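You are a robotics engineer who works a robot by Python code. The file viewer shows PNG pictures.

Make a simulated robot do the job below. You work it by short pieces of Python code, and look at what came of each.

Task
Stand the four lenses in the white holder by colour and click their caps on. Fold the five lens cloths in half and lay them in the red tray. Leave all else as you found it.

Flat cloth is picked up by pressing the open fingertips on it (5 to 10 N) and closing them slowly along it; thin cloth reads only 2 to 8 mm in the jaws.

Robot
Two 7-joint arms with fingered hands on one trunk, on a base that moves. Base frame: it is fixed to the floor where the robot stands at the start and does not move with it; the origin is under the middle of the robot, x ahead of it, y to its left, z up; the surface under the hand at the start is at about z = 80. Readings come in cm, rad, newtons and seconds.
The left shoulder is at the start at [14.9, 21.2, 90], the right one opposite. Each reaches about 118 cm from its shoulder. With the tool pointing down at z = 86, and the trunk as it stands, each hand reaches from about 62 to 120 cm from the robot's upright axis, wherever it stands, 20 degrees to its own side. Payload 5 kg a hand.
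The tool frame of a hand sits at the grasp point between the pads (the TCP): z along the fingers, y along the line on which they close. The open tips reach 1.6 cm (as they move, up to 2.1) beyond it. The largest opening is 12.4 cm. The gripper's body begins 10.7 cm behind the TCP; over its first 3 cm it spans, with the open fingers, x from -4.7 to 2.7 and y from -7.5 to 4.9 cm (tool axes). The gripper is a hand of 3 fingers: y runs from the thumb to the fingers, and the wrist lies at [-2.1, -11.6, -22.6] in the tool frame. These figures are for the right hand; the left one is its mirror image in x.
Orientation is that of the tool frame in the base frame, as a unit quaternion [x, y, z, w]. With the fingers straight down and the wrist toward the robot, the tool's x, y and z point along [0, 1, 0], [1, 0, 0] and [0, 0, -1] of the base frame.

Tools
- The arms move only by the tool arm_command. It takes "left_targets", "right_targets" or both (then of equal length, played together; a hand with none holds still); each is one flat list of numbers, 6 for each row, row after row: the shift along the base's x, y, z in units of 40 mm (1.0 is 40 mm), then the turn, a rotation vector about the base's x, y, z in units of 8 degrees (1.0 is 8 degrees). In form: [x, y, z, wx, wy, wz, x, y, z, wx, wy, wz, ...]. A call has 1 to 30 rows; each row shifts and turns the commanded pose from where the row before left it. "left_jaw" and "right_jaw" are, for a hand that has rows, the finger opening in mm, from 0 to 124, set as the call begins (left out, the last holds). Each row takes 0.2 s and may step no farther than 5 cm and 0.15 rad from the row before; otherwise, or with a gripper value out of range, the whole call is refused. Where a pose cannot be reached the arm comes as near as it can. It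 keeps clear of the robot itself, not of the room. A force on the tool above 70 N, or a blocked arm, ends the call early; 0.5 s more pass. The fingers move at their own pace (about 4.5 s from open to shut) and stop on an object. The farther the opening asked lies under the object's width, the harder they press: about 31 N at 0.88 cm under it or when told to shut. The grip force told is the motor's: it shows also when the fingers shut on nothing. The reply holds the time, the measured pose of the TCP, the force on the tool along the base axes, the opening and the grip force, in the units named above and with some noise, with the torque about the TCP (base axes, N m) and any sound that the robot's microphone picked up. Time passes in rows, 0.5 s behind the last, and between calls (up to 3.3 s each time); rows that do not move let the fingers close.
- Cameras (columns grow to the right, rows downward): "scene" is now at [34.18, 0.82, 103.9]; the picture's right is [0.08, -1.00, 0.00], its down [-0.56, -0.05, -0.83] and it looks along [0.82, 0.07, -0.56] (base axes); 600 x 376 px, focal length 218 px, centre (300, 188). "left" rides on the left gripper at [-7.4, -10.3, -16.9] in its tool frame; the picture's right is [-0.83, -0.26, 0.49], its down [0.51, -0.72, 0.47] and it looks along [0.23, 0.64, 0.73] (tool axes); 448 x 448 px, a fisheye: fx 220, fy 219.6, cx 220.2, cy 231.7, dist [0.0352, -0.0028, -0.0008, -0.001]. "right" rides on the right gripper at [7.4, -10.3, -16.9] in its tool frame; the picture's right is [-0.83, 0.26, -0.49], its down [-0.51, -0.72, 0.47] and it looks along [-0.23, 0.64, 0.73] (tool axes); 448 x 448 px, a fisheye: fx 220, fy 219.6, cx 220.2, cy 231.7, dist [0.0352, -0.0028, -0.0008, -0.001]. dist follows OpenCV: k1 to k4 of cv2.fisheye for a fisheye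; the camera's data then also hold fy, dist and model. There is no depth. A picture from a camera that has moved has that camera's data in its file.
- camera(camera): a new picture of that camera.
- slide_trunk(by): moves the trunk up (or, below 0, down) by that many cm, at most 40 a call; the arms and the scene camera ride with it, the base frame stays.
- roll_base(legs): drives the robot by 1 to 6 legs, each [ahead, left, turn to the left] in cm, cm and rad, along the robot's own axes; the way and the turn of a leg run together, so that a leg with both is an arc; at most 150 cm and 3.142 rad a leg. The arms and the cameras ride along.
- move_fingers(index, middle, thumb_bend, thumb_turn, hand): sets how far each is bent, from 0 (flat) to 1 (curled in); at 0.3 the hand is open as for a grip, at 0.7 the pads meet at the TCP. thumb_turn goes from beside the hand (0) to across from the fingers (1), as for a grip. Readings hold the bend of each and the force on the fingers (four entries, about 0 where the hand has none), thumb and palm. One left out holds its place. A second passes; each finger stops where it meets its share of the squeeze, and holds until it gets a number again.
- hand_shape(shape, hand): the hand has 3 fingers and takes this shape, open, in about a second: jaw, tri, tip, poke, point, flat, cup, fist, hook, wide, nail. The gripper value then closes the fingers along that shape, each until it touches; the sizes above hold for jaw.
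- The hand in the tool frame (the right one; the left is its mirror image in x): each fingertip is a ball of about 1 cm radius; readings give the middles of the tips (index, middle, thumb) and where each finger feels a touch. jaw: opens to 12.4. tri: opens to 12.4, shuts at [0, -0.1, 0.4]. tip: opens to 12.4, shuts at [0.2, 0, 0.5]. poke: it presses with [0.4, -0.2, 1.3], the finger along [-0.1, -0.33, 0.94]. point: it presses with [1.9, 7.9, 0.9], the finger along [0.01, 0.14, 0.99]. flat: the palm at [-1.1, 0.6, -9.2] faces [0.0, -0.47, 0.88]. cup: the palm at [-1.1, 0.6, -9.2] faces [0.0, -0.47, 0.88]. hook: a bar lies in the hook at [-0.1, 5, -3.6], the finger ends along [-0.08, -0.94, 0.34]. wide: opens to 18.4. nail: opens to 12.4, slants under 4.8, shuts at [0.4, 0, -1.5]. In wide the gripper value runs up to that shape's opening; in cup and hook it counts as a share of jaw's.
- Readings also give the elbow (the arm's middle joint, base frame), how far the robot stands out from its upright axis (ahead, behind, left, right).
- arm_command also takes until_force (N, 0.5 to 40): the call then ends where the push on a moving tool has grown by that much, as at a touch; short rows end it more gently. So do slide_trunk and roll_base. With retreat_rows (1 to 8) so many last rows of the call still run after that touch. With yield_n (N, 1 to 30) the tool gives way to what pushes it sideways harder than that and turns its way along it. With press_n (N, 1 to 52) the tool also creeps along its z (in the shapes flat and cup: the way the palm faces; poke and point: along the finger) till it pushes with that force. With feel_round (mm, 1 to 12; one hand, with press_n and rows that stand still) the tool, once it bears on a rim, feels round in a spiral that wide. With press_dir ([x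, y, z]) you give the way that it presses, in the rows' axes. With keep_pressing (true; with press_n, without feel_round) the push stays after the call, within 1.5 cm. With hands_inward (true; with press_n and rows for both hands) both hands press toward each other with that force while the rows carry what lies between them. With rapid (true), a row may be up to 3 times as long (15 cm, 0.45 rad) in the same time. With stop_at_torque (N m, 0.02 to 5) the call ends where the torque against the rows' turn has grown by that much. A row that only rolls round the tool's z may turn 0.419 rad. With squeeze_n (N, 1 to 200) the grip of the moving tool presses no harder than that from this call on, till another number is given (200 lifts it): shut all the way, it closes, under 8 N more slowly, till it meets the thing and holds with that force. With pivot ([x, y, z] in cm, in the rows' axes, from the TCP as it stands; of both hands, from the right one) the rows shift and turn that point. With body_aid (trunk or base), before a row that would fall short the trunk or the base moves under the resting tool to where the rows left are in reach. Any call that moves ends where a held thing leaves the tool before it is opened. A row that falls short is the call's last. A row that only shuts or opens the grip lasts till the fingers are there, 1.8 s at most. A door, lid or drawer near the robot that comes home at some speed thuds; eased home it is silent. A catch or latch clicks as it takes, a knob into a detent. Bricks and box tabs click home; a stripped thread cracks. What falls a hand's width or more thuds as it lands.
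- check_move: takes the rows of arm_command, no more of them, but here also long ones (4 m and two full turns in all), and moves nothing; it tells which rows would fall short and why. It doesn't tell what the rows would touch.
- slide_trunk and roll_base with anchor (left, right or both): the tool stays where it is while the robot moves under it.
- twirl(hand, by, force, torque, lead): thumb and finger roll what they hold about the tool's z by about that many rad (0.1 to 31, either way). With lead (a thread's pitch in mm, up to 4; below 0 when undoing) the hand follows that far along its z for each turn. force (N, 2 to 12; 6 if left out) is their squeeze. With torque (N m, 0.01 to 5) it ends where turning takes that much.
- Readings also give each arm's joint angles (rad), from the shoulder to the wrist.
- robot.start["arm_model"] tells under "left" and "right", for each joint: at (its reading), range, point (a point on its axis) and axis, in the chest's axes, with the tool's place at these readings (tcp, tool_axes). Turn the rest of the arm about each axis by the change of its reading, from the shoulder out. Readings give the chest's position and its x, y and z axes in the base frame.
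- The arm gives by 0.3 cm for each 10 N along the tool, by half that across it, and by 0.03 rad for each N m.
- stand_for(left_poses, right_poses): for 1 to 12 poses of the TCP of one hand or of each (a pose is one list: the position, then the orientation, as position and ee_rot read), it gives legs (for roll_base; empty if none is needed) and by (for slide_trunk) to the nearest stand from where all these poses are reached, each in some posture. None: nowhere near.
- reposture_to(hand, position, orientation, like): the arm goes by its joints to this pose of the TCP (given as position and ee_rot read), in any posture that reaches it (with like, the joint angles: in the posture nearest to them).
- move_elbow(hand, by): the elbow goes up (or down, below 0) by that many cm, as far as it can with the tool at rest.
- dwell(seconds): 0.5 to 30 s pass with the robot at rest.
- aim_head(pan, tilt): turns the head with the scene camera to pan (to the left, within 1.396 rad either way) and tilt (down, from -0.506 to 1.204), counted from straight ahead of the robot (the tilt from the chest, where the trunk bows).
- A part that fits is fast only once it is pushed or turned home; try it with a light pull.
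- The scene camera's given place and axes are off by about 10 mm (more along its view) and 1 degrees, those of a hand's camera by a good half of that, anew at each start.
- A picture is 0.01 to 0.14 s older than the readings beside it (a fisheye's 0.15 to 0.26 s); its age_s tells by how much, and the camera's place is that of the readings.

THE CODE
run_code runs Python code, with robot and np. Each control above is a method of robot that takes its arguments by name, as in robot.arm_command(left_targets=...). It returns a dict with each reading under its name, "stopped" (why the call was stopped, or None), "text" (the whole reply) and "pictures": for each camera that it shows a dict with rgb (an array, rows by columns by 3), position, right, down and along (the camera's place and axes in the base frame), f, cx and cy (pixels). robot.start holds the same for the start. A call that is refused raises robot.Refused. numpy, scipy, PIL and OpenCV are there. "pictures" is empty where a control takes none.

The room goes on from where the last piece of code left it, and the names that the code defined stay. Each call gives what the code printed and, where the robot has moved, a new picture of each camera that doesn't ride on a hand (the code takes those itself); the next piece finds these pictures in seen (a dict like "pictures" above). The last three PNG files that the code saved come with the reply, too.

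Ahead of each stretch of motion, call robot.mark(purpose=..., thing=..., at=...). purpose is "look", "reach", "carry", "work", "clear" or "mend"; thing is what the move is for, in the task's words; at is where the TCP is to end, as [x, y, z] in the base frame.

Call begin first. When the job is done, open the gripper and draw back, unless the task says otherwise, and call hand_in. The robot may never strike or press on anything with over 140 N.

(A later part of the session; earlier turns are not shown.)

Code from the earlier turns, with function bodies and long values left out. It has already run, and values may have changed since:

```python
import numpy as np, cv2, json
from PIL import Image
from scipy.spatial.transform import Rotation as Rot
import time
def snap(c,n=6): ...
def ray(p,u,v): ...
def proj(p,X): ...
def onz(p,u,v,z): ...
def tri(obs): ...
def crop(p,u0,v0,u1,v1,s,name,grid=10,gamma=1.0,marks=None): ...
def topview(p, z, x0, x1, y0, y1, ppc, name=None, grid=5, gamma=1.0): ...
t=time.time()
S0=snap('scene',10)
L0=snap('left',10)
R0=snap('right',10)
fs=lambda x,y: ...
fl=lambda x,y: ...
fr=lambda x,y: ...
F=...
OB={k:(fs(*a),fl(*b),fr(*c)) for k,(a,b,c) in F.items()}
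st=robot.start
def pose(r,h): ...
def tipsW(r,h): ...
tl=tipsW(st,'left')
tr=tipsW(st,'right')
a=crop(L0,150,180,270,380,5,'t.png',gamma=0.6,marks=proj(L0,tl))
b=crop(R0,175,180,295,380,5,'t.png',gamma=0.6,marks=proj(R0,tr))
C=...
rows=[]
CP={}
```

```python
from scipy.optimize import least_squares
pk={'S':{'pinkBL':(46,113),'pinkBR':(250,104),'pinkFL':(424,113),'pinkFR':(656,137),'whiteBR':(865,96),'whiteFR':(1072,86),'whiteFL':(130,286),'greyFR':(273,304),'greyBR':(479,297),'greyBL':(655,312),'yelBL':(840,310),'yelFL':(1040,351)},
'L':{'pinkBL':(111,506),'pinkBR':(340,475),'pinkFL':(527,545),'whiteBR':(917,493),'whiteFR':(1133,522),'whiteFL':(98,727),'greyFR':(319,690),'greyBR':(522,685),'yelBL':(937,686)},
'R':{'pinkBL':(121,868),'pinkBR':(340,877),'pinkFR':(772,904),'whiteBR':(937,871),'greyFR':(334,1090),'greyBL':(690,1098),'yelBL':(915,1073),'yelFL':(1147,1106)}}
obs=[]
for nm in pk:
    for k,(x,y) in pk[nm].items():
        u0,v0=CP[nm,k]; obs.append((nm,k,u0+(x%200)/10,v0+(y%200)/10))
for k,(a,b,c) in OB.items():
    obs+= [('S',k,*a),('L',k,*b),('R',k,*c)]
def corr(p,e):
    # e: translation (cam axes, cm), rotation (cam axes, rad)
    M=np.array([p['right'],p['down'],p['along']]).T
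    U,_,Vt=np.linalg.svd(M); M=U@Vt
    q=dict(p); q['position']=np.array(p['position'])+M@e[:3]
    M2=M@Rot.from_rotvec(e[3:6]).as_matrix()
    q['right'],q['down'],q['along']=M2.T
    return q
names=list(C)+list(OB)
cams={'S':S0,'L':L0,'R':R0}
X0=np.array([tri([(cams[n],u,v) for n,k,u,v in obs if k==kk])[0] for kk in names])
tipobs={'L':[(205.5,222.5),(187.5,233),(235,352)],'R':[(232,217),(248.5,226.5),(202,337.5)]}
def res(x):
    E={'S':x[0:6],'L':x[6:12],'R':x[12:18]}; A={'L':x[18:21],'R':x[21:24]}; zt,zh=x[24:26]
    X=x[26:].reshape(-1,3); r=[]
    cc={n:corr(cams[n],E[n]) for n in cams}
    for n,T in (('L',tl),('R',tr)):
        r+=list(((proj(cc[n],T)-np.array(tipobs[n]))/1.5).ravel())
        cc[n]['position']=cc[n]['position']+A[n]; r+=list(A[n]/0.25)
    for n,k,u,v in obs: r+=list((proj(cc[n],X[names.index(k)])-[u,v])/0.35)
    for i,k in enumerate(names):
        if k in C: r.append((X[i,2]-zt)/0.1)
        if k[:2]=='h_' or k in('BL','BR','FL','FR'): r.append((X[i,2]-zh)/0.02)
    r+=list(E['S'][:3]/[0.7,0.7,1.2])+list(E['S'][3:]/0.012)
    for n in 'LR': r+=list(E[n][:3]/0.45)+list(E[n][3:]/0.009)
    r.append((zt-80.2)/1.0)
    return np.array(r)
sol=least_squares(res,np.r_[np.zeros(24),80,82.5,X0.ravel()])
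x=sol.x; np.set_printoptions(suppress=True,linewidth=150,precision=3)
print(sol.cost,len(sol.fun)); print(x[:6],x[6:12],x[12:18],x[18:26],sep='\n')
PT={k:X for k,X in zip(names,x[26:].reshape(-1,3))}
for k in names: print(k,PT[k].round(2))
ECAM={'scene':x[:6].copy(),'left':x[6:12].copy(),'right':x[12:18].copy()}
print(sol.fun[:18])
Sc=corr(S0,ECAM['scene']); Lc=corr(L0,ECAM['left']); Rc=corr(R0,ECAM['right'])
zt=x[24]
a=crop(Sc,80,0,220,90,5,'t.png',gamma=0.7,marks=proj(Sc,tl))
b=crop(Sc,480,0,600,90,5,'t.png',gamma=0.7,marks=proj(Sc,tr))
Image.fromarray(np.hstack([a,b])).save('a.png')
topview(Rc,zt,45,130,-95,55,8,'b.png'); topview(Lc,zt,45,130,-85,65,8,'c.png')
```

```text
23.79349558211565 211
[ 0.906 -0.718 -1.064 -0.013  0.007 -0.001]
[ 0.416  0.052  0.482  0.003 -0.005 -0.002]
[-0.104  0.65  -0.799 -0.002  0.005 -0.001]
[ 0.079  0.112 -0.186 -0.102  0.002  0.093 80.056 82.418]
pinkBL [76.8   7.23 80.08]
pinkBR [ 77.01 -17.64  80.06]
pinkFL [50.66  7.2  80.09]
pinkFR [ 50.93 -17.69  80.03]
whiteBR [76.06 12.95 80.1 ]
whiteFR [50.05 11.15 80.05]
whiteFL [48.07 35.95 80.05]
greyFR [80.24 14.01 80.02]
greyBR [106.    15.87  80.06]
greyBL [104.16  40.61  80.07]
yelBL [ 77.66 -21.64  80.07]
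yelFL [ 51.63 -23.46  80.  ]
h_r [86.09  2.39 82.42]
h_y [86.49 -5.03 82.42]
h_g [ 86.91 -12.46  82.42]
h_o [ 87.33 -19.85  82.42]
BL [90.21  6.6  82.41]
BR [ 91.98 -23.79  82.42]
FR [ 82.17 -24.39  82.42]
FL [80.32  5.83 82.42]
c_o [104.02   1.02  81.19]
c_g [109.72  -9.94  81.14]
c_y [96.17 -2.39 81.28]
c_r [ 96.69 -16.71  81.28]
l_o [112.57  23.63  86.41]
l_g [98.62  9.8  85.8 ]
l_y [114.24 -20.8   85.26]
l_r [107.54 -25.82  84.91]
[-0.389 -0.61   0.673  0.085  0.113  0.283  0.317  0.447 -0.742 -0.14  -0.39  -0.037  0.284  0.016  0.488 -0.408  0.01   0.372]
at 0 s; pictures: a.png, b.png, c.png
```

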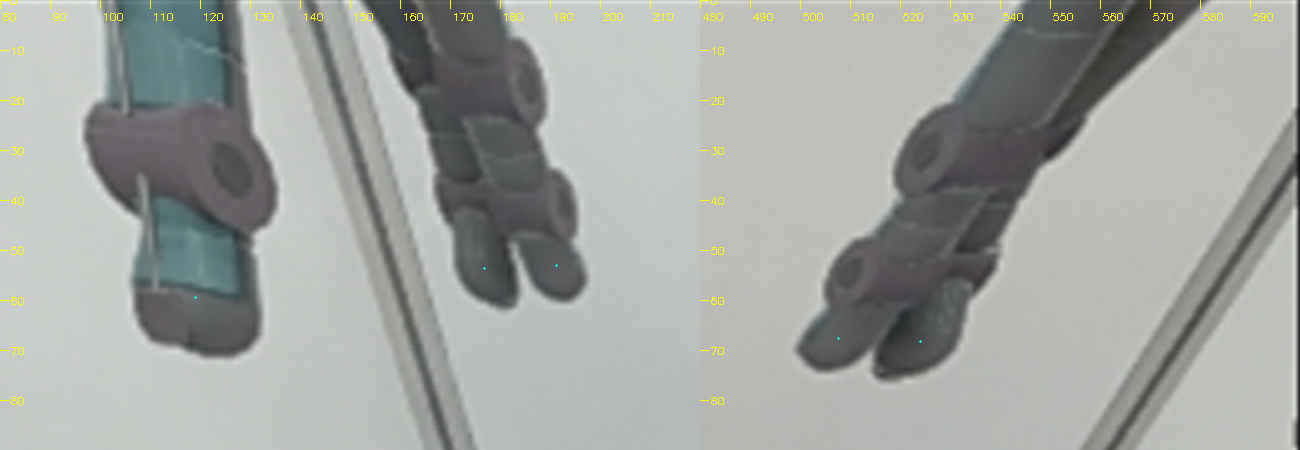

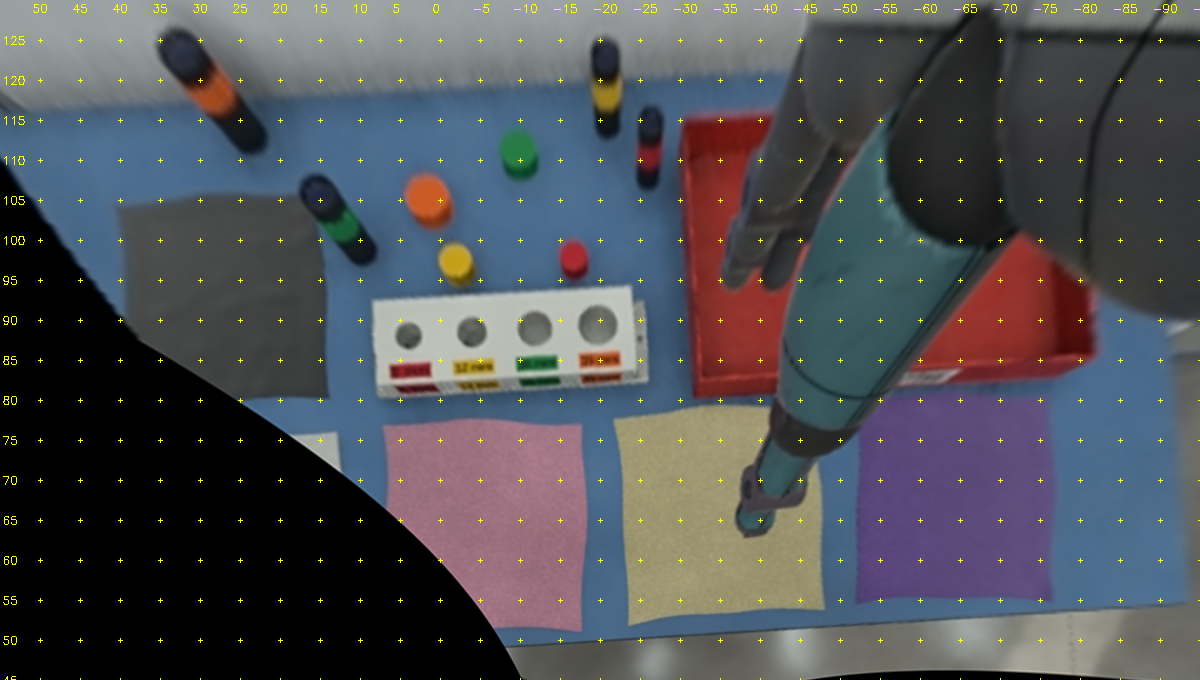

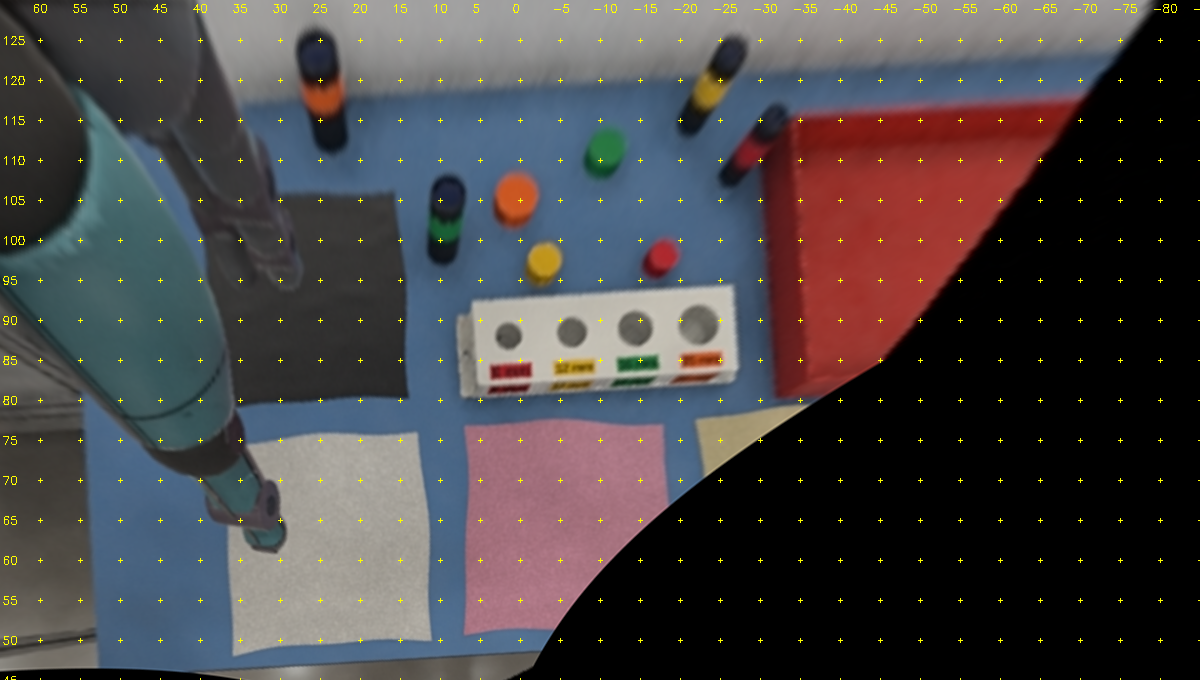

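```python
from scipy.ndimage import map_coordinates
def samp(img,uv):
    return np.stack([map_coordinates(img[...,c],[uv[...,1],uv[...,0]],order=1,mode='nearest') for c in range(3)],-1)
def edge_search(p,uv,nrm,w):
    ts=np.arange(-w-0.75,w+0.751,0.25)
    q=uv[:,None,:]+ts[None,:,None]*nrm[:,None,:]
    v=samp(p['rgb'],q)
    g=np.linalg.norm(v[:,6:]-v[:,:-6],axis=-1); tt=ts[3:-3]
    g2=g*np.exp(-0.5*(tt/(1.5*w))**2)
    i=np.clip(g2.argmax(1),2,len(tt)-3); n=np.arange(len(uv))
    # centroid of the peak
    off=np.zeros(len(uv))
    for j in n:
        gg=g[j]; m=gg[i[j]]; a=i[j]; b=i[j]
        while a>0 and gg[a-1]>0.7*m: a-=1
        while b<len(tt)-1 and gg[b+1]>0.7*m: b+=1
        ww=np.maximum(gg[a:b+1]-0.7*m,1e-6); off[j]=(tt[a:b+1]*ww).sum()/ww.sum()
    return off,g[n,i]
def arc(p,c,r,a0,a1,n,ax=None):
    # angles counted from the direction toward the camera; returns points and tangents
    c=np.asarray(c,float); ax=np.array([0,0,1.]) if ax is None else ax
    d=np.array(p['position'])-c; d-=ax*(d@ax); d/=np.linalg.norm(d); e=np.cross(ax,d)
    a=np.radians(np.linspace(a0,a1,n))[:,None]
    return c+r*(np.cos(a)*d+np.sin(a)*e), -np.sin(a)*d+np.cos(a)*e
def sides(p,c,r,h0,h1,n,ax=None,which=(1,-1)):
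    c=np.asarray(c,float); ax=np.array([0,0,1.]) if ax is None else ax
    d=np.array(p['position'])-c; d-=ax*(d@ax); D=np.linalg.norm(d); d/=D; e=np.cross(ax,d)
    ca=min(r/D,0.999); sa=np.sqrt(1-ca*ca); hs=np.linspace(h0,h1,n)[:,None]
    Pp=np.vstack([c+r*(ca*d+s*sa*e)+hs*ax for s in which]); return Pp,np.tile(ax,(len(Pp),1))
def cat(*a): return np.vstack([x[0] for x in a]),np.vstack([x[1] for x in a])
def efit(ps,model,x0,sig=None,ws=(2.5,1.5,1.2,1.0),gmin=8,mask=None):
    x=np.array(x0,float); x00=x.copy()
    for w in ws:
        D=[]
        for p in ps:
            Pp,T=model(p,x); uv=proj(p,Pp); t=proj(p,Pp+0.01*T)-uv; t/=np.linalg.norm(t,axis=1)[:,None]
            nr=np.c_[-t[:,1],t[:,0]]; off,g=edge_search(p,uv,nr,w)
            wt=(g>gmin)*np.minimum(g/30,1)
            if mask is not None: wt=wt*mask(p,uv)
            D.append((uv+off[:,None]*nr,nr,wt))
        def f(x):
            r=[((proj(p,model(p,x)[0])-q)*nr).sum(1)*wt/0.25 for p,(q,nr,wt) in zip(ps,D)]
            if sig is not None: r.append((x-x00)/np.array(sig))
            return np.concatenate(r)
        s=least_squares(f,x,loss='cauchy',f_scale=1.5); x=s.x
    return x,np.sqrt(np.mean(s.fun**2))*0.25
def m_circle(p,x): return arc(p,x[:3],x[3],0,354,60)
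def m_cap(p,x): # x,y,ztop,r,h
    return cat(arc(p,x[:3],x[3],100,260,24),arc(p,[x[0],x[1],x[2]-x[4]],x[3],-80,80,24),arc(p,x[:3],x[3],-60,60,10))
def m_lens(p,x): # x,y,zbottom,r,h
    return cat(arc(p,[x[0],x[1],x[2]+x[4]],x[3],100,260,20),arc(p,x[:3],x[3],-80,80,20),sides(p,x[:3],x[3],0.2,0.42*x[4],6),sides(p,x[:3],x[3],0.8*x[4],0.97*x[4],4))
ZT=80.0
HO={};LE={};CA={}
mk={0:[],1:[],2:[]}; cs=[Sc,Lc,Rc]
for k,r0,h0 in zip('rygo',(1.35,1.55,1.85,2.1),(4.9,5.3,5.8,6.4)):
    HO[k],e1=efit(cs,m_circle,[*PT['h_'+k],r0+0.15])
    LE[k],e2=efit(cs,m_lens,[*PT['l_'+k][:2],ZT,r0,h0],sig=[1,1,0.02,1,1])
    CA[k],e3=efit(cs,m_cap,[*PT['c_'+k],r0+0.3,1.2],sig=[1,1,0.5,1,0.5])
    print(k,HO[k],round(e1,2),LE[k],round(e2,2),CA[k],round(e3,2))
    for i,p in enumerate(cs):
        for m,xx in ((m_circle,HO[k]),(m_lens,LE[k]),(m_cap,CA[k])): mk[i]+=list(proj(p,m(p,xx)[0]))
_=crop(Rc,30,55,250,245,5,'c.png',gamma=0.8,marks=mk[2])
R_STD=Rot.from_matrix(np.array([[0,1,0],[1,0,0],[0,0,-1]],float).T)
def ori(yaw=0,tilt=0,tiltdir=0):
    # yaw about base z; tilt: fingers point forward (toward tiltdir) by that angle
    a=np.radians(tiltdir)
    return Rot.from_rotvec(np.radians(tilt)*np.array([np.sin(a),-np.cos(a),0]))*Rot.from_euler('z',yaw,degrees=True)*R_STD
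print(ori(80,14).as_matrix())
def pp(p,R): return [float(v) for v in p]+[float(v) for v in R.as_quat()]
r=robot.stand_for(left_poses=[pp([112.6,23.6,85.3],ori(-77,14,3)),pp([112.6,23.6,92],ori(-77,14,3)),pp([87.3,-19.8,85.3],ori(-77,14,3)),pp([98.6,9.8,85],ori(-20)),pp([87,-12.4,85],ori(-20))],
 right_poses=[pp([114.2,-20.8,84.3],ori(83,14,3)),pp([114.2,-20.8,91],ori(83,14,3)),pp([86.5,-5,84.3],ori(83,14,3)),pp([107.5,-25.8,84],ori(0)),pp([86,2.4,84],ori(10)),pp([109.7,-9.9,81.5],ori(10))])
print(r['text'])
```

```text
r [86.087  2.28  82.471  1.522] 0.18 [107.699 -25.934  80.058   1.369   4.954] 0.29 [ 96.78  -16.839  81.233   1.741   0.919] 0.33
y [86.502 -5.137 82.473  1.715] 0.2 [114.343 -20.917  80.074   1.556   5.315] 0.28 [96.318 -2.499 81.211  1.987  0.054] 0.3
g [ 86.911 -12.529  82.487   2.011] 0.23 [98.7    9.796 80.077  1.883  5.712] 0.21 [109.889 -10.04   81.168   2.194   1.187] 0.23
o [ 87.33  -19.903  82.49    2.294] 0.25 [112.84   23.71   80.104   2.133   6.347] 0.22 [104.049   0.942  81.256   2.55    1.158] 0.22
[[-0.956  0.168  0.242]
 [ 0.174  0.985 -0.   ]
 [-0.238  0.042 -0.97 ]]
legs: [[30.0, 0.0, 0.0]]
by: 0.0
at 0 s; pictures: scene, c.png
```

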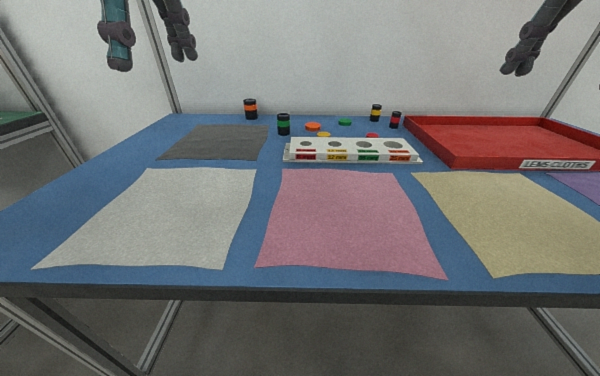

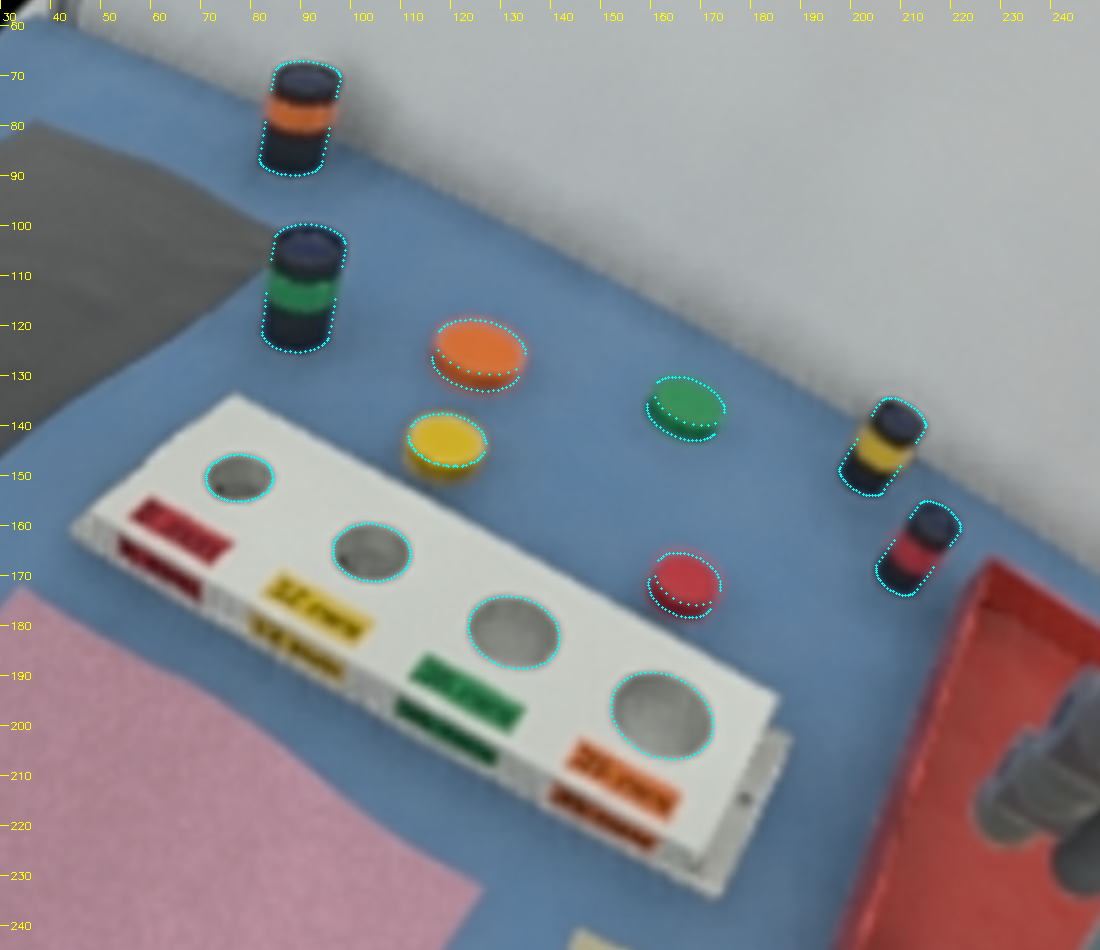

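```python
AM=st['arm_model']
def fk(h,q,full=False):
    m=AM[h]; T=np.eye(4); pts=[]; axs=[]
    for i in range(7):
        a=np.array(m['axis'][i]); a=a/np.linalg.norm(a); p=np.array(m['point'][i])
        pts.append(T[:3,:3]@p+T[:3,3]); axs.append(T[:3,:3]@a)
        Rr=Rot.from_rotvec(a*(q[i]-m['at'][i])).as_matrix(); Ti=np.eye(4); Ti[:3,:3]=Rr; Ti[:3,3]=p-Rr@p
        T=T@Ti
    pos=T[:3,:3]@np.array(m['tcp'])+T[:3,3]; R=T[:3,:3]@np.array(m['tool_axes']).T
    return (pos,R,np.array(pts),np.array(axs)) if full else (pos,R)
CH0=np.array(st['chest position']); CA0=np.array(st['chest axes']).T
def ik(h,p,R,q0,chest=CH0,axes=CA0,iters=150):
    pt=axes.T@(np.array(p)-chest); Rt=axes.T@R.as_matrix(); rg=np.array(AM[h]['range']); q=np.array(q0,float)
    lo=rg[:,0]+0.03; hi=rg[:,1]-0.03
    for it in range(iters):
        pos,Rm,pts,axs=fk(h,q,True)
        e=np.r_[(pt-pos)/30,Rot.from_matrix(Rt@Rm.T).as_rotvec()]
        if np.linalg.norm(e)<1e-3: break
        J=np.vstack([np.cross(axs,pos-pts).T/30,axs.T])
        dq=J.T@np.linalg.solve(J@J.T+2e-3*np.eye(6),e)
        act=((q<=lo+1e-6)&(dq<0))|((q>=hi-1e-6)&(dq>0))
        if act.any():
            J[:,act]=0; dq=J.T@np.linalg.solve(J@J.T+2e-3*np.eye(6),e)
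        q=np.clip(q+dq*min(1,0.25/np.abs(dq).max()),lo,hi)
    return q,np.linalg.norm(e[:3])*30,np.linalg.norm(e[3:]),axes@pts[3]+chest
qs={h:st[h+'_joint angles'] for h in('left','right')}
tests=[('left',[112.8,23.7,85.3],ori(-77,14,3)),('left',[112.8,23.7,85.3],ori(-65,18,3)),('left',[87.3,-19.8,85.3],ori(-77,14,3)),('left',[98.6,9.8,85],ori(-20)),('left',[87,-12.4,85],ori(-20)),
('right',[114.2,-20.8,84.3],ori(83,14,3)),('right',[114.2,-20.8,84.3],ori(65,14,3)),('right',[114.2,-20.8,91],ori(83,14,3)),('right',[86.5,-5,84.3],ori(83,14,3)),('right',[107.5,-25.8,84],ori(0)),('right',[86,2.4,84],ori(10)),('right',[109.7,-9.9,81.5],ori(10))]
for bx in (0,8,12,16,20):
    print('base',bx)
    for h,p,R in tests:
        q,ep,er,el=ik(h,p,R,qs[h],CH0+[bx,0,0]); print('  ',h,p,q.round(2),round(ep,1),round(er,2),el.round(0))
```

```text
base 0
   left [112.8, 23.7, 85.3] [ 2.48  0.3  -1.15  0.35  1.79 -1.42 -1.37] 2.0 0.01 [62. 27. 99.]
   left [112.8, 23.7, 85.3] [ 2.43  0.39 -1.12  0.54  1.71 -1.24 -1.13] 0.0 0.0 [60. 36. 95.]
   left [87.3, -19.8, 85.3] [ 2.41  0.24 -1.27  1.41  1.48 -1.17 -0.24] 0.0 0.0 [62. 29. 93.]
   left [98.6, 9.8, 85] [ 2.42  0.56 -1.29  1.37  1.28 -1.31  0.46] 0.0 0.0 [57. 44. 94.]
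   left [87, -12.4, 85] [ 2.48  0.33 -1.36  1.57  1.18 -1.41  0.9 ] 0.0 0.0 [61. 33. 96.]
   right [114.2, -20.8, 84.3] [ 2.94  0.53 -2.47  1.41 -1.62  0.03 -2.97] 8.7 0.66 [ 52. -44. 111.]
   right [114.2, -20.8, 84.3] [ 2.93  0.49 -2.44  1.32 -1.48  0.07 -2.97] 8.5 0.53 [ 54. -44. 106.]
   right [114.2, -20.8, 91] [ 2.37  0.02 -2.54  0.06 -2.83 -1.91 -1.42] 25.4 0.61 [ 63. -22.  90.]
   right [86.5, -5, 84.3] [ 2.94  0.7  -2.06  1.95 -1.76  0.54 -2.97] 5.4 0.37 [ 48. -50. 110.]
   right [107.5, -25.8, 84] [ 2.45  0.58 -1.34  1.06 -1.94  1.27 -2.66] 0.0 0.0 [ 57. -44.  95.]
   right [86, 2.4, 84] [ 2.49  0.51 -1.39  1.73 -1.98  1.46 -2.1 ] 0.0 0.0 [ 58. -41.  96.]
   right [109.7, -9.9, 81.5] [ 2.43  0.36 -1.36  0.94 -1.91  1.21 -2.72] 0.0 0.0 [ 61. -35.  94.]
base 8
   left [112.8, 23.7, 85.3] [ 2.39  0.54 -1.13  0.85  1.77 -1.39 -1.11] 0.0 0.0 [66. 43. 93.]
   left [112.8, 23.7, 85.3] [ 2.35  0.64 -1.14  1.07  1.69 -1.19 -0.85] 0.0 0.0 [63. 47. 91.]
   left [87.3, -19.8, 85.3] [ 2.42  0.3  -1.28  1.65  1.43 -1.19 -0.05] 0.0 0.0 [69. 32. 94.]
   left [98.6, 9.8, 85] [ 2.42  0.68 -1.28  1.64  1.27 -1.36  0.61] 0.0 0.0 [62. 49. 93.]
   left [87, -12.4, 85] [ 2.5   0.38 -1.36  1.79  1.19 -1.48  1.06] 0.0 0.0 [68. 36. 97.]
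   right [114.2, -20.8, 84.3] [ 2.94  0.52 -2.54  1.1  -2.83 -0.83 -1.9 ] 3.3 0.34 [ 60. -43. 111.]
   right [114.2, -20.8, 84.3] [ 2.94  0.56 -2.54  1.58 -1.62  0.17 -2.97] 14.2 0.43 [ 58. -47. 109.]
   right [114.2, -20.8, 91] [ 2.94  0.46 -2.54  0.92 -2.83 -1.02 -1.8 ] 2.4 0.34 [ 61. -41. 111.]
   right [86.5, -5, 84.3] [ 2.94  0.82 -1.99  2.14 -1.72  0.69 -2.97] 17.1 0.29 [ 55. -52. 108.]
   right [107.5, -25.8, 84] [ 2.44  0.74 -1.35  1.39 -1.95  1.34 -2.49] 0.0 0.0 [ 60. -51.  94.]
   right [86, 2.4, 84] [ 2.51  0.56 -1.39  1.94 -1.96  1.53 -1.96] 0.0 0.0 [ 65. -44.  97.]
   right [109.7, -9.9, 81.5] [ 2.43  0.52 -1.37  1.31 -1.95  1.28 -2.51] 0.0 0.0 [ 66. -42.  94.]
base 12
   left [112.8, 23.7, 85.3] [ 2.36  0.64 -1.13  1.06  1.78 -1.37 -1.  ] 0.0 0.0 [67. 47. 92.]
   left [112.8, 23.7, 85.3] [ 2.33  0.73 -1.15  1.25  1.68 -1.18 -0.76] 0.0 0.0 [65. 51. 90.]
   left [87.3, -19.8, 85.3] [ 2.42  0.32 -1.28  1.76  1.41 -1.2   0.05] 0.0 0.0 [73. 33. 94.]
   left [98.6, 9.8, 85] [ 2.42  0.73 -1.28  1.76  1.27 -1.38  0.68] 0.0 0.0 [65. 50. 93.]
   left [87, -12.4, 85] [ 2.51  0.4  -1.36  1.89  1.2  -1.51  1.14] 0.0 0.0 [72. 36. 98.]
   right [114.2, -20.8, 84.3] [ 2.94  0.71 -2.35  1.66 -1.98  0.14 -2.97] 8.2 0.59 [ 60. -50. 109.]
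   right [114.2, -20.8, 84.3] [ 2.84  0.73 -2.29  1.64 -1.68  0.31 -2.97] 19.0 0.3 [ 63. -45. 110.]
   right [114.2, -20.8, 91] [ 2.94  0.76 -2.18  1.69 -1.94  0.33 -2.97] 8.9 0.65 [ 59. -52. 108.]
   right [86.5, -5, 84.3] [ 2.94  0.85 -1.9   2.2  -1.7   0.75 -2.97] 13.6 0.26 [ 58. -53. 108.]
   right [107.5, -25.8, 84] [ 2.44  0.81 -1.34  1.53 -1.95  1.37 -2.43] 0.0 0.0 [ 62. -54.  94.]
   right [86, 2.4, 84] [ 2.53  0.58 -1.38  2.04 -1.94  1.57 -1.88] 0.0 0.0 [ 68. -45.  98.]
   right [109.7, -9.9, 81.5] [ 2.43  0.59 -1.37  1.46 -1.96  1.31 -2.43] 0.0 0.0 [ 69. -45.  94.]
base 16
   left [112.8, 23.7, 85.3] [ 2.34  0.73 -1.13  1.24  1.79 -1.35 -0.92] 0.0 0.0 [69. 51. 91.]
   left [112.8, 23.7, 85.3] [ 2.32  0.81 -1.15  1.4   1.68 -1.17 -0.68] 0.0 0.0 [66. 54. 90.]
   left [87.3, -19.8, 85.3] [ 2.43  0.34 -1.28  1.86  1.39 -1.21  0.14] 0.0 0.0 [77. 34. 94.]
   left [98.6, 9.8, 85] [ 2.43  0.77 -1.27  1.87  1.28 -1.41  0.75] 0.0 0.0 [67. 52. 93.]
   left [87, -12.4, 85] [ 2.53  0.41 -1.36  1.98  1.21 -1.55  1.22] 0.0 0.0 [75. 37. 98.]
   right [114.2, -20.8, 84.3] [ 2.94  0.55 -2.54  1.14 -2.83 -0.92 -1.89] 2.9 0.34 [ 68. -45. 110.]
   right [114.2, -20.8, 84.3] [ 2.94  0.66 -2.54  1.71 -1.54  0.21 -2.97] 17.2 0.3 [ 65. -52. 105.]
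   right [114.2, -20.8, 91] [ 2.94  0.82 -2.11  1.79 -1.92  0.44 -2.97] 8.9 0.63 [ 61. -54. 107.]
   right [86.5, -5, 84.3] [ 2.94  0.88 -1.95  2.28 -1.64  0.76 -2.97] 17.1 0.29 [ 61. -54. 107.]
   right [107.5, -25.8, 84] [ 2.45  0.88 -1.34  1.66 -1.94  1.4  -2.37] 0.0 0.0 [ 64. -56.  94.]
   right [86, 2.4, 84] [ 2.54  0.6  -1.38  2.13 -1.92  1.6  -1.81] 0.0 0.0 [ 72. -45.  98.]
   right [109.7, -9.9, 81.5] [ 2.43  0.64 -1.37  1.59 -1.96  1.34 -2.36] 0.0 0.0 [ 71. -47.  94.]
base 20
   left [112.8, 23.7, 85.3] [ 2.32  0.81 -1.12  1.39  1.8  -1.33 -0.84] 0.0 0.0 [70. 54. 90.]
   left [112.8, 23.7, 85.3] [ 2.31  0.89 -1.15  1.53  1.68 -1.16 -0.6 ] 0.0 0.0 [68. 56. 90.]
   left [87.3, -19.8, 85.3] [ 2.44  0.35 -1.28  1.95  1.37 -1.23  0.23] 0.0 0.0 [81. 34. 95.]
   left [98.6, 9.8, 85] [ 2.43  0.81 -1.26  1.98  1.29 -1.43  0.81] 0.0 0.0 [70. 54. 94.]
   left [87, -12.4, 85] [ 2.54  0.41 -1.35  2.07  1.23 -1.58  1.3 ] 0.0 0.0 [79. 37. 99.]
   right [114.2, -20.8, 84.3] [ 2.94  0.84 -2.21  1.87 -1.97  0.38 -2.97] 8.1 0.55 [ 64. -55. 107.]
   right [114.2, -20.8, 84.3] [ 2.94  0.9  -2.13  1.84 -1.79  0.57 -2.97] 16.0 0.31 [ 66. -53. 107.]
   right [114.2, -20.8, 91] [ 2.94  0.87 -2.05  1.88 -1.89  0.54 -2.97] 8.8 0.6 [ 64. -56. 107.]
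   right [86.5, -5, 84.3] [ 2.94  0.91 -1.82  2.33 -1.62  0.83 -2.97] 12.1 0.23 [ 64. -56. 107.]
   right [107.5, -25.8, 84] [ 2.45  0.94 -1.34  1.78 -1.93  1.42 -2.31] 0.0 0.0 [ 66. -58.  94.]
   right [86, 2.4, 84] [ 2.56  0.6  -1.37  2.22 -1.89  1.64 -1.73] 0.0 0.0 [ 75. -45.  99.]
   right [109.7, -9.9, 81.5] [ 2.43  0.7  -1.37  1.71 -1.96  1.37 -2.29] 0.0 0.0 [ 74. -49.  94.]
at 0 s; pictures: none, as the robot has not moved
```

```python
from scipy.spatial.transform import Slerp
from scipy.interpolate import PchipInterpolator
last=dict(st)
def upd(r):
    global last
    if 'left_position' in r: last=r
    return r
def cur(h): return pose(last,h)
def path(p0,R0_,wps,vmax=3.2,wmax=0.11,n=None,blend=0.35):
    # wps: list of (pos,Rot); polyline with rounded corners, smooth speed; returns list of poses
    Ps=[np.array(p0,float)]+[np.array(w[0],float) for w in wps]; Rs=[R0_]+[w[1] for w in wps]
    seg=np.array([max(np.linalg.norm(Ps[i+1]-Ps[i])/vmax,(Rs[i+1]*Rs[i].inv()).magnitude()/wmax,1e-3) for i in range(len(wps))])
    s=np.r_[0,np.cumsum(seg)]; T=s[-1]; Ps=np.array(Ps)
    sl=Slerp(s,Rot.concatenate(Rs))
    if n is None: n=int(np.ceil(T+1.5))
    # trapezoid speed
    ramp=min(2.0,n/2); tt=np.linspace(0,n,n*20+1); v=np.minimum(1,np.minimum(tt,n-tt)/ramp)+1e-6
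    c=np.r_[0,np.cumsum((v[1:]+v[:-1])/2)]; u=(c/c[-1]*T)[::20][1:]
    out=[]
    for ui in u:
        P_=np.array([np.interp(ui,s,Ps[:,j]) for j in range(3)])
        for i in range(1,len(s)-1):
            b=blend*min(seg[i-1],seg[i]); d=ui-s[i]
            if abs(d)<b:
                dv=(Ps[i+1]-Ps[i])/seg[i]-(Ps[i]-Ps[i-1])/seg[i-1]
                P_=P_+dv*(b-abs(d))**2/(4*b)
        out.append((P_,sl(min(ui,T))))
    return out
def rows(p0,R0_,poses):
    o=[]; p=np.array(p0,float); R=R0_
    for P_,Q in poses:
        o+=list((P_-p)/4.0)+list(np.degrees((Q*R.inv()).as_rotvec())/8.0); p,R=P_,Q
    return [float(v) for v in o]
def plan(left=None,right=None,n=None,hold=0,**kw):
    W={h:w for h,w in(('left',left),('right',right)) if w is not None}
    if n is None: n=max(len(path(*cur(h),w,**kw)) for h,w in W.items())
    return {h+'_targets':rows(*cur(h),path(*cur(h),w,n=n,**kw))+[0.0]*6*hold for h,w in W.items()}
def brief(r,hs=('left',)):
    print('t',r.get('clock'),'stopped:',r['stopped'])
    for h in hs:
        print(' ',h,r[h+'_position'],'F',r[h+'_wrist_force'],'T',r[h+'_torque'],'w',r[h+'_gripper_width'],'g',r[h+'_finger_force'],r[h+'_finger forces'],'tips',r[h+'_fingertips'],'q',r[h+'_joint angles'],'el',r[h+'_elbow'])
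    known=('clock','left_','right_','trunk travel','robot x','stands out','chest','head pan')
    for l in r['text'].splitlines():
        if not l.startswith(known): print('  >>',l)
def go(left=None,right=None,n=None,hold=0,vmax=3.2,wmax=0.11,blend=0.35,quiet=False,**kw):
    a=plan(left,right,n,hold,vmax=vmax,wmax=wmax,blend=blend)
    r=upd(robot.arm_command(**a,**kw))
    if not quiet or r['stopped']: brief(r,[k[:-8] for k in a])
    return r
def chk(left=None,right=None,**kw):
    a=plan(left,right,**kw); r=robot.check_move(**a); print(len(list(a.values())[0])//6,'rows:',r['text'])
def look(c,n=6):
    p=snap(c,n); q=corr(p,ECAM[c]); q['raw']={k:v for k,v in p.items() if k!='rgb'}; q['cam']=c; q['state']=last; return q
tests=[([112.8,23.7,85.3],ori(-80,14,3)),([112.8,23.7,92],ori(-80,14,3)),([87.3,-19.8,85.3],ori(-80,14,3)),([98.6,9.8,85],ori(-45)),([87,-12.4,85],ori(-45)),
([114.3,-20.9,84.3],ori(-80,14,3)),([114.3,-20.9,91],ori(-80,14,3)),([86.5,-5,84.3],ori(-80,14,3)),([107.7,-25.9,84],ori(-10)),([107.7,-25.9,90],ori(-10)),([86,2.4,84],ori(-10)),([109.9,-10,81.5],ori(-45)),([109.9,-10,88],ori(-45)),([96.8,-16.8,81.5],ori(-60))]
for bx in (13,16):
    print('base',bx)
    for p,R in tests:
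        q,ep,er,el=ik('left',p,R,qs['left'],CH0+[bx,0,0]); print('  ',p,q.round(2),round(ep,1),round(er,2),el.round(0))
```

```text
base 13
   [112.8, 23.7, 85.3] [ 2.36  0.65 -1.13  1.08  1.8  -1.4  -1.04] 0.0 0.0 [68. 48. 91.]
   [112.8, 23.7, 92] [ 2.44  0.6  -1.1   1.    1.8  -1.48 -1.03] 0.0 0.0 [69. 46. 95.]
   [87.3, -19.8, 85.3] [ 2.42  0.32 -1.27  1.77  1.44 -1.21  0.  ] 0.0 0.0 [74. 33. 94.]
   [98.6, 9.8, 85] [ 2.37  0.74 -1.21  1.69  1.52 -1.3   0.17] 0.0 0.0 [65. 51. 92.]
   [87, -12.4, 85] [ 2.44  0.45 -1.28  1.88  1.34 -1.34  0.67] 0.0 0.0 [72. 39. 95.]
   [114.3, -20.9, 84.3] [ 2.43 -0.01 -1.22  0.76  1.6  -1.19 -0.74] 0.0 0.0 [75. 17. 94.]
   [114.3, -20.9, 91] [ 2.51 -0.07 -1.17  0.64  1.62 -1.26 -0.78] 0.0 0.0 [75. 15. 99.]
   [86.5, -5, 84.3] [ 2.36  0.62 -1.21  1.95  1.54 -1.22 -0.12] 0.0 0.0 [69. 46. 91.]
   [107.7, -25.9, 84] [ 2.51 -0.04 -1.42  1.07  1.11 -1.38  0.95] 0.0 0.0 [75. 16. 98.]
   [107.7, -25.9, 90] [ 2.58 -0.06 -1.39  1.    1.16 -1.42  0.9 ] 0.0 0.0 [ 74.  15. 101.]
   [86, 2.4, 84] [ 2.49  0.68 -1.33  2.1   1.21 -1.58  1.21] 0.0 0.0 [67. 49. 96.]
   [109.9, -10, 81.5] [ 2.39  0.29 -1.29  1.22  1.4  -1.21  0.14] 0.0 0.0 [75. 31. 92.]
   [109.9, -10, 88] [ 2.46  0.26 -1.25  1.16  1.44 -1.28  0.12] 0.0 0.0 [75. 30. 96.]
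   [96.8, -16.8, 81.5] [ 2.37  0.31 -1.28  1.52  1.46 -1.22  0.16] 0.0 0.0 [74. 33. 91.]
base 16
   [112.8, 23.7, 85.3] [ 2.34  0.72 -1.13  1.21  1.81 -1.38 -0.97] 0.0 0.0 [69. 50. 91.]
   [112.8, 23.7, 92] [ 2.42  0.67 -1.1   1.14  1.81 -1.47 -0.96] 0.0 0.0 [70. 48. 94.]
   [87.3, -19.8, 85.3] [ 2.43  0.34 -1.27  1.84  1.42 -1.21  0.07] 0.0 0.0 [77. 34. 94.]
   [98.6, 9.8, 85] [ 2.37  0.78 -1.2   1.78  1.52 -1.3   0.22] 0.0 0.0 [67. 53. 92.]
   [87, -12.4, 85] [ 2.45  0.46 -1.28  1.95  1.34 -1.36  0.73] 0.0 0.0 [75. 39. 95.]
   [114.3, -20.9, 84.3] [ 2.41  0.06 -1.24  0.94  1.58 -1.18 -0.62] 0.0 0.0 [79. 20. 94.]
   [114.3, -20.9, 91] [ 2.49  0.01 -1.19  0.84  1.6  -1.25 -0.65] 0.0 0.0 [78. 19. 98.]
   [86.5, -5, 84.3] [ 2.37  0.64 -1.2   2.03  1.53 -1.22 -0.06] 0.0 0.0 [71. 47. 91.]
   [107.7, -25.9, 84] [ 2.52 -0.   -1.43  1.19  1.11 -1.42  1.03] 0.0 0.0 [78. 17. 98.]
   [107.7, -25.9, 90] [ 2.58 -0.03 -1.39  1.12  1.16 -1.46  0.97] 0.0 0.0 [ 77.  16. 101.]
   [86, 2.4, 84] [ 2.5   0.7  -1.32  2.17  1.23 -1.61  1.26] 0.0 0.0 [69. 49. 96.]
   [109.9, -10, 81.5] [ 2.38  0.33 -1.29  1.33  1.39 -1.22  0.22] 0.0 0.0 [77. 33. 92.]
   [109.9, -10, 88] [ 2.45  0.3  -1.26  1.28  1.43 -1.29  0.19] 0.0 0.0 [77. 32. 95.]
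   [96.8, -16.8, 81.5] [ 2.37  0.34 -1.28  1.61  1.44 -1.23  0.23] 0.0 0.0 [77. 34. 91.]
at 0 s; pictures: none, as the robot has not moved
```

```python
robot.mark(purpose='reach',thing='green lens',at=[98.7,9.8,84.3])
r=upd(robot.roll_base(legs=[[13,0,0]])); print(r['text'])
def tcp_for(h,axis_pt,R,off=(0.38,0.15,0.42)):
    o=np.array(off,float)*([1,1,1] if h=='left' else [-1,1,1])
    return np.array(axis_pt,float)-R.apply(o)
Rg=ori(-40)
pg=tcp_for('left',[98.7,9.8,84.6],Rg)
pr,Rr=cur('right')
chk(left=[(pg+[0,0,5],Rg)],right=[(pr+[-5,-14,0],Rr)])
```

```text
clock: 1.9
left_position: [79.46, 21.5, 103.09]
left_ee_rot: [0.707, 0.707, -0.002, 0.0]
left_wrist_force: [-0.1, -0.2, 0.1]
left_torque: [0.03, -0.01, 0.01]
left_gripper_width: 12.38
left_finger_force: 0.0
left_shape: jaw
left_bend: [0.3, 0.3, 0.3, 0.97]
left_finger forces: [0.0, 0.0, 0.1, 0.0, 0.0, 0.0]
left_fingertips: [[-0.85, 7.15, 0.36], [1.6, 7.11, 0.47], [-0.03, -7.23, 0.19]]
left_joint angles: [2.723, 0.97, -1.127, 2.054, 1.529, -1.827, 1.045]
left_elbow: [54.98, 58.81, 102.01]
right_position: [80.29, -30.34, 101.63]
right_ee_rot: [0.705, 0.709, -0.002, -0.001]
right_wrist_force: [-0.5, 0.1, 0.6]
right_torque: [-0.02, -0.04, -0.01]
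right_gripper_width: 12.38
right_finger_force: 0.1
right_shape: jaw
right_bend: [0.3, 0.3, 0.3, 0.97]
right_finger forces: [0.1, 0.0, 0.1, 0.1, 0.0, 0.0]
right_fingertips: [[0.92, 7.08, 0.41], [-1.59, 7.16, 0.45], [0.04, -7.26, 0.21]]
right_joint angles: [2.712, 1.138, -1.157, 2.032, -1.613, 1.756, -2.281]
right_elbow: [48.91, -63.19, 99.3]
trunk travel left (down, up): [-10.2, 46.2]
robot x, y, heading: [12.78, 0.03, -0.001]
stands out: [77.0, 30.0, 68.0, 72.0]
chest position: [26.29, -0.01, 91.46]
chest axes: [[0.7039, 0.0, -0.7103], [0.0, 1.0, 0.0], [0.7103, 0.0, 0.7039]]
head pan, tilt: [0.082, 0.599]
10 rows: every row is in reach
left fingertips at the last pose, as now bent (base frame): [[103.3, 4.3, 89.6], [104.9, 6.2, 89.5], [92.9, 14.2, 89.8]]
right fingertips at the last pose, as now bent (base frame): [[82.4, -43.4, 101.1], [82.6, -45.9, 101.0], [68.1, -44.4, 101.4]]
at 2 s; pictures: scene
```

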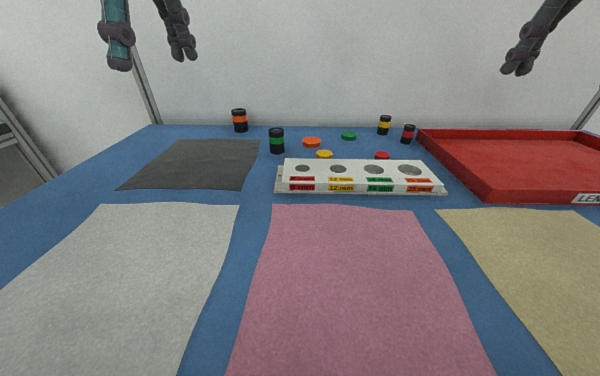

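```python
S1=look('scene',8); L1=look('left',8); R1=look('right',8)
for k in 'rygo':
    print(k,efit([S1,L1,R1],m_circle,HO[k]),efit([S1,L1,R1],m_lens,LE[k],sig=[1,1,0.02,1,1]))
r=go(left=[(pg+[0,0,4.5],Rg)],right=[(pr+[-5,-14,0],Rr)],left_jaw=62,hold=1)
L2=look('left')
def show(p,name,s=2.2,box=None,marks=None,gamma=0.75,grid=20):
    H,W=p['rgb'].shape[:2]; b=box or (0,0,W,H); return crop(p,*b,s,name,grid=grid,gamma=gamma,marks=marks)
mk=list(proj(L2,m_lens(L2,LE['g'])[0]))+list(proj(L2,tipsW(last,'left')))
for k in 'rygo': mk+=list(proj(L2,m_circle(L2,HO[k])[0][::3]))
_=show(L2,'a.png',2.5,marks=mk); _=show(L2,'b.png',7,(160,220,290,350),marks=mk)
```

```text
r (array([86.135,  2.276, 82.566,  1.54 ]), np.float64(0.25374955409054)) (array([107.956, -26.001,  80.084,   1.385,   4.887]), np.float64(0.35782474849788876))
y (array([86.566, -5.148, 82.569,  1.734]), np.float64(0.3178776823482387)) (array([114.599, -20.945,  80.086,   1.563,   5.315]), np.float64(0.34596120538767516))
g (array([ 87.032, -12.521,  82.522,   2.034]), np.float64(0.36250196900287385)) (array([98.776,  9.803, 80.133,  1.905,  5.742]), np.float64(0.24156947967604714))
o (array([ 87.518, -19.913,  82.443,   2.324]), np.float64(0.3707869803373855)) (array([113.049,  23.801,  80.132,   2.156,   6.355]), np.float64(0.206518280990578))
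t 4.3 stopped: None
  left [98.41, 9.56, 89.52] F [0.1, 0.2, -0.1] T [-0.04, 0.01, -0.02] w 6.06 g 0.0 [0.0, 0.0, 0.0, 0.0, 0.0, 0.1] tips [[-0.85, 4.09, 0.54], [1.44, 4.11, 0.57], [0.02, -4.2, 0.4]] q [2.429, 0.717, -1.189, 1.672, 1.496, -1.372, 0.272] el [65.79, 50.11, 93.9]
  right [75.36, -44.33, 101.61] F [-0.6, 0.6, 0.1] T [-0.09, -0.08, -0.06] w 12.38 g 0.0 [0.0, 0.1, 0.0, 0.1, 0.0, 0.1] tips [[0.92, 7.08, 0.41], [-1.59, 7.16, 0.45], [0.04, -7.26, 0.21]] q [2.648, 1.393, -1.047, 1.998, -1.552, 1.754, -2.555] el [38.31, -67.73, 94.9]
  >> left joints allow a turn about the tool's z of: [2.269, -2.443]
  >> right joints allow a turn about the tool's z of: [0.524, -0.349]
at 4 s; pictures: scene, a.png, b.png
```

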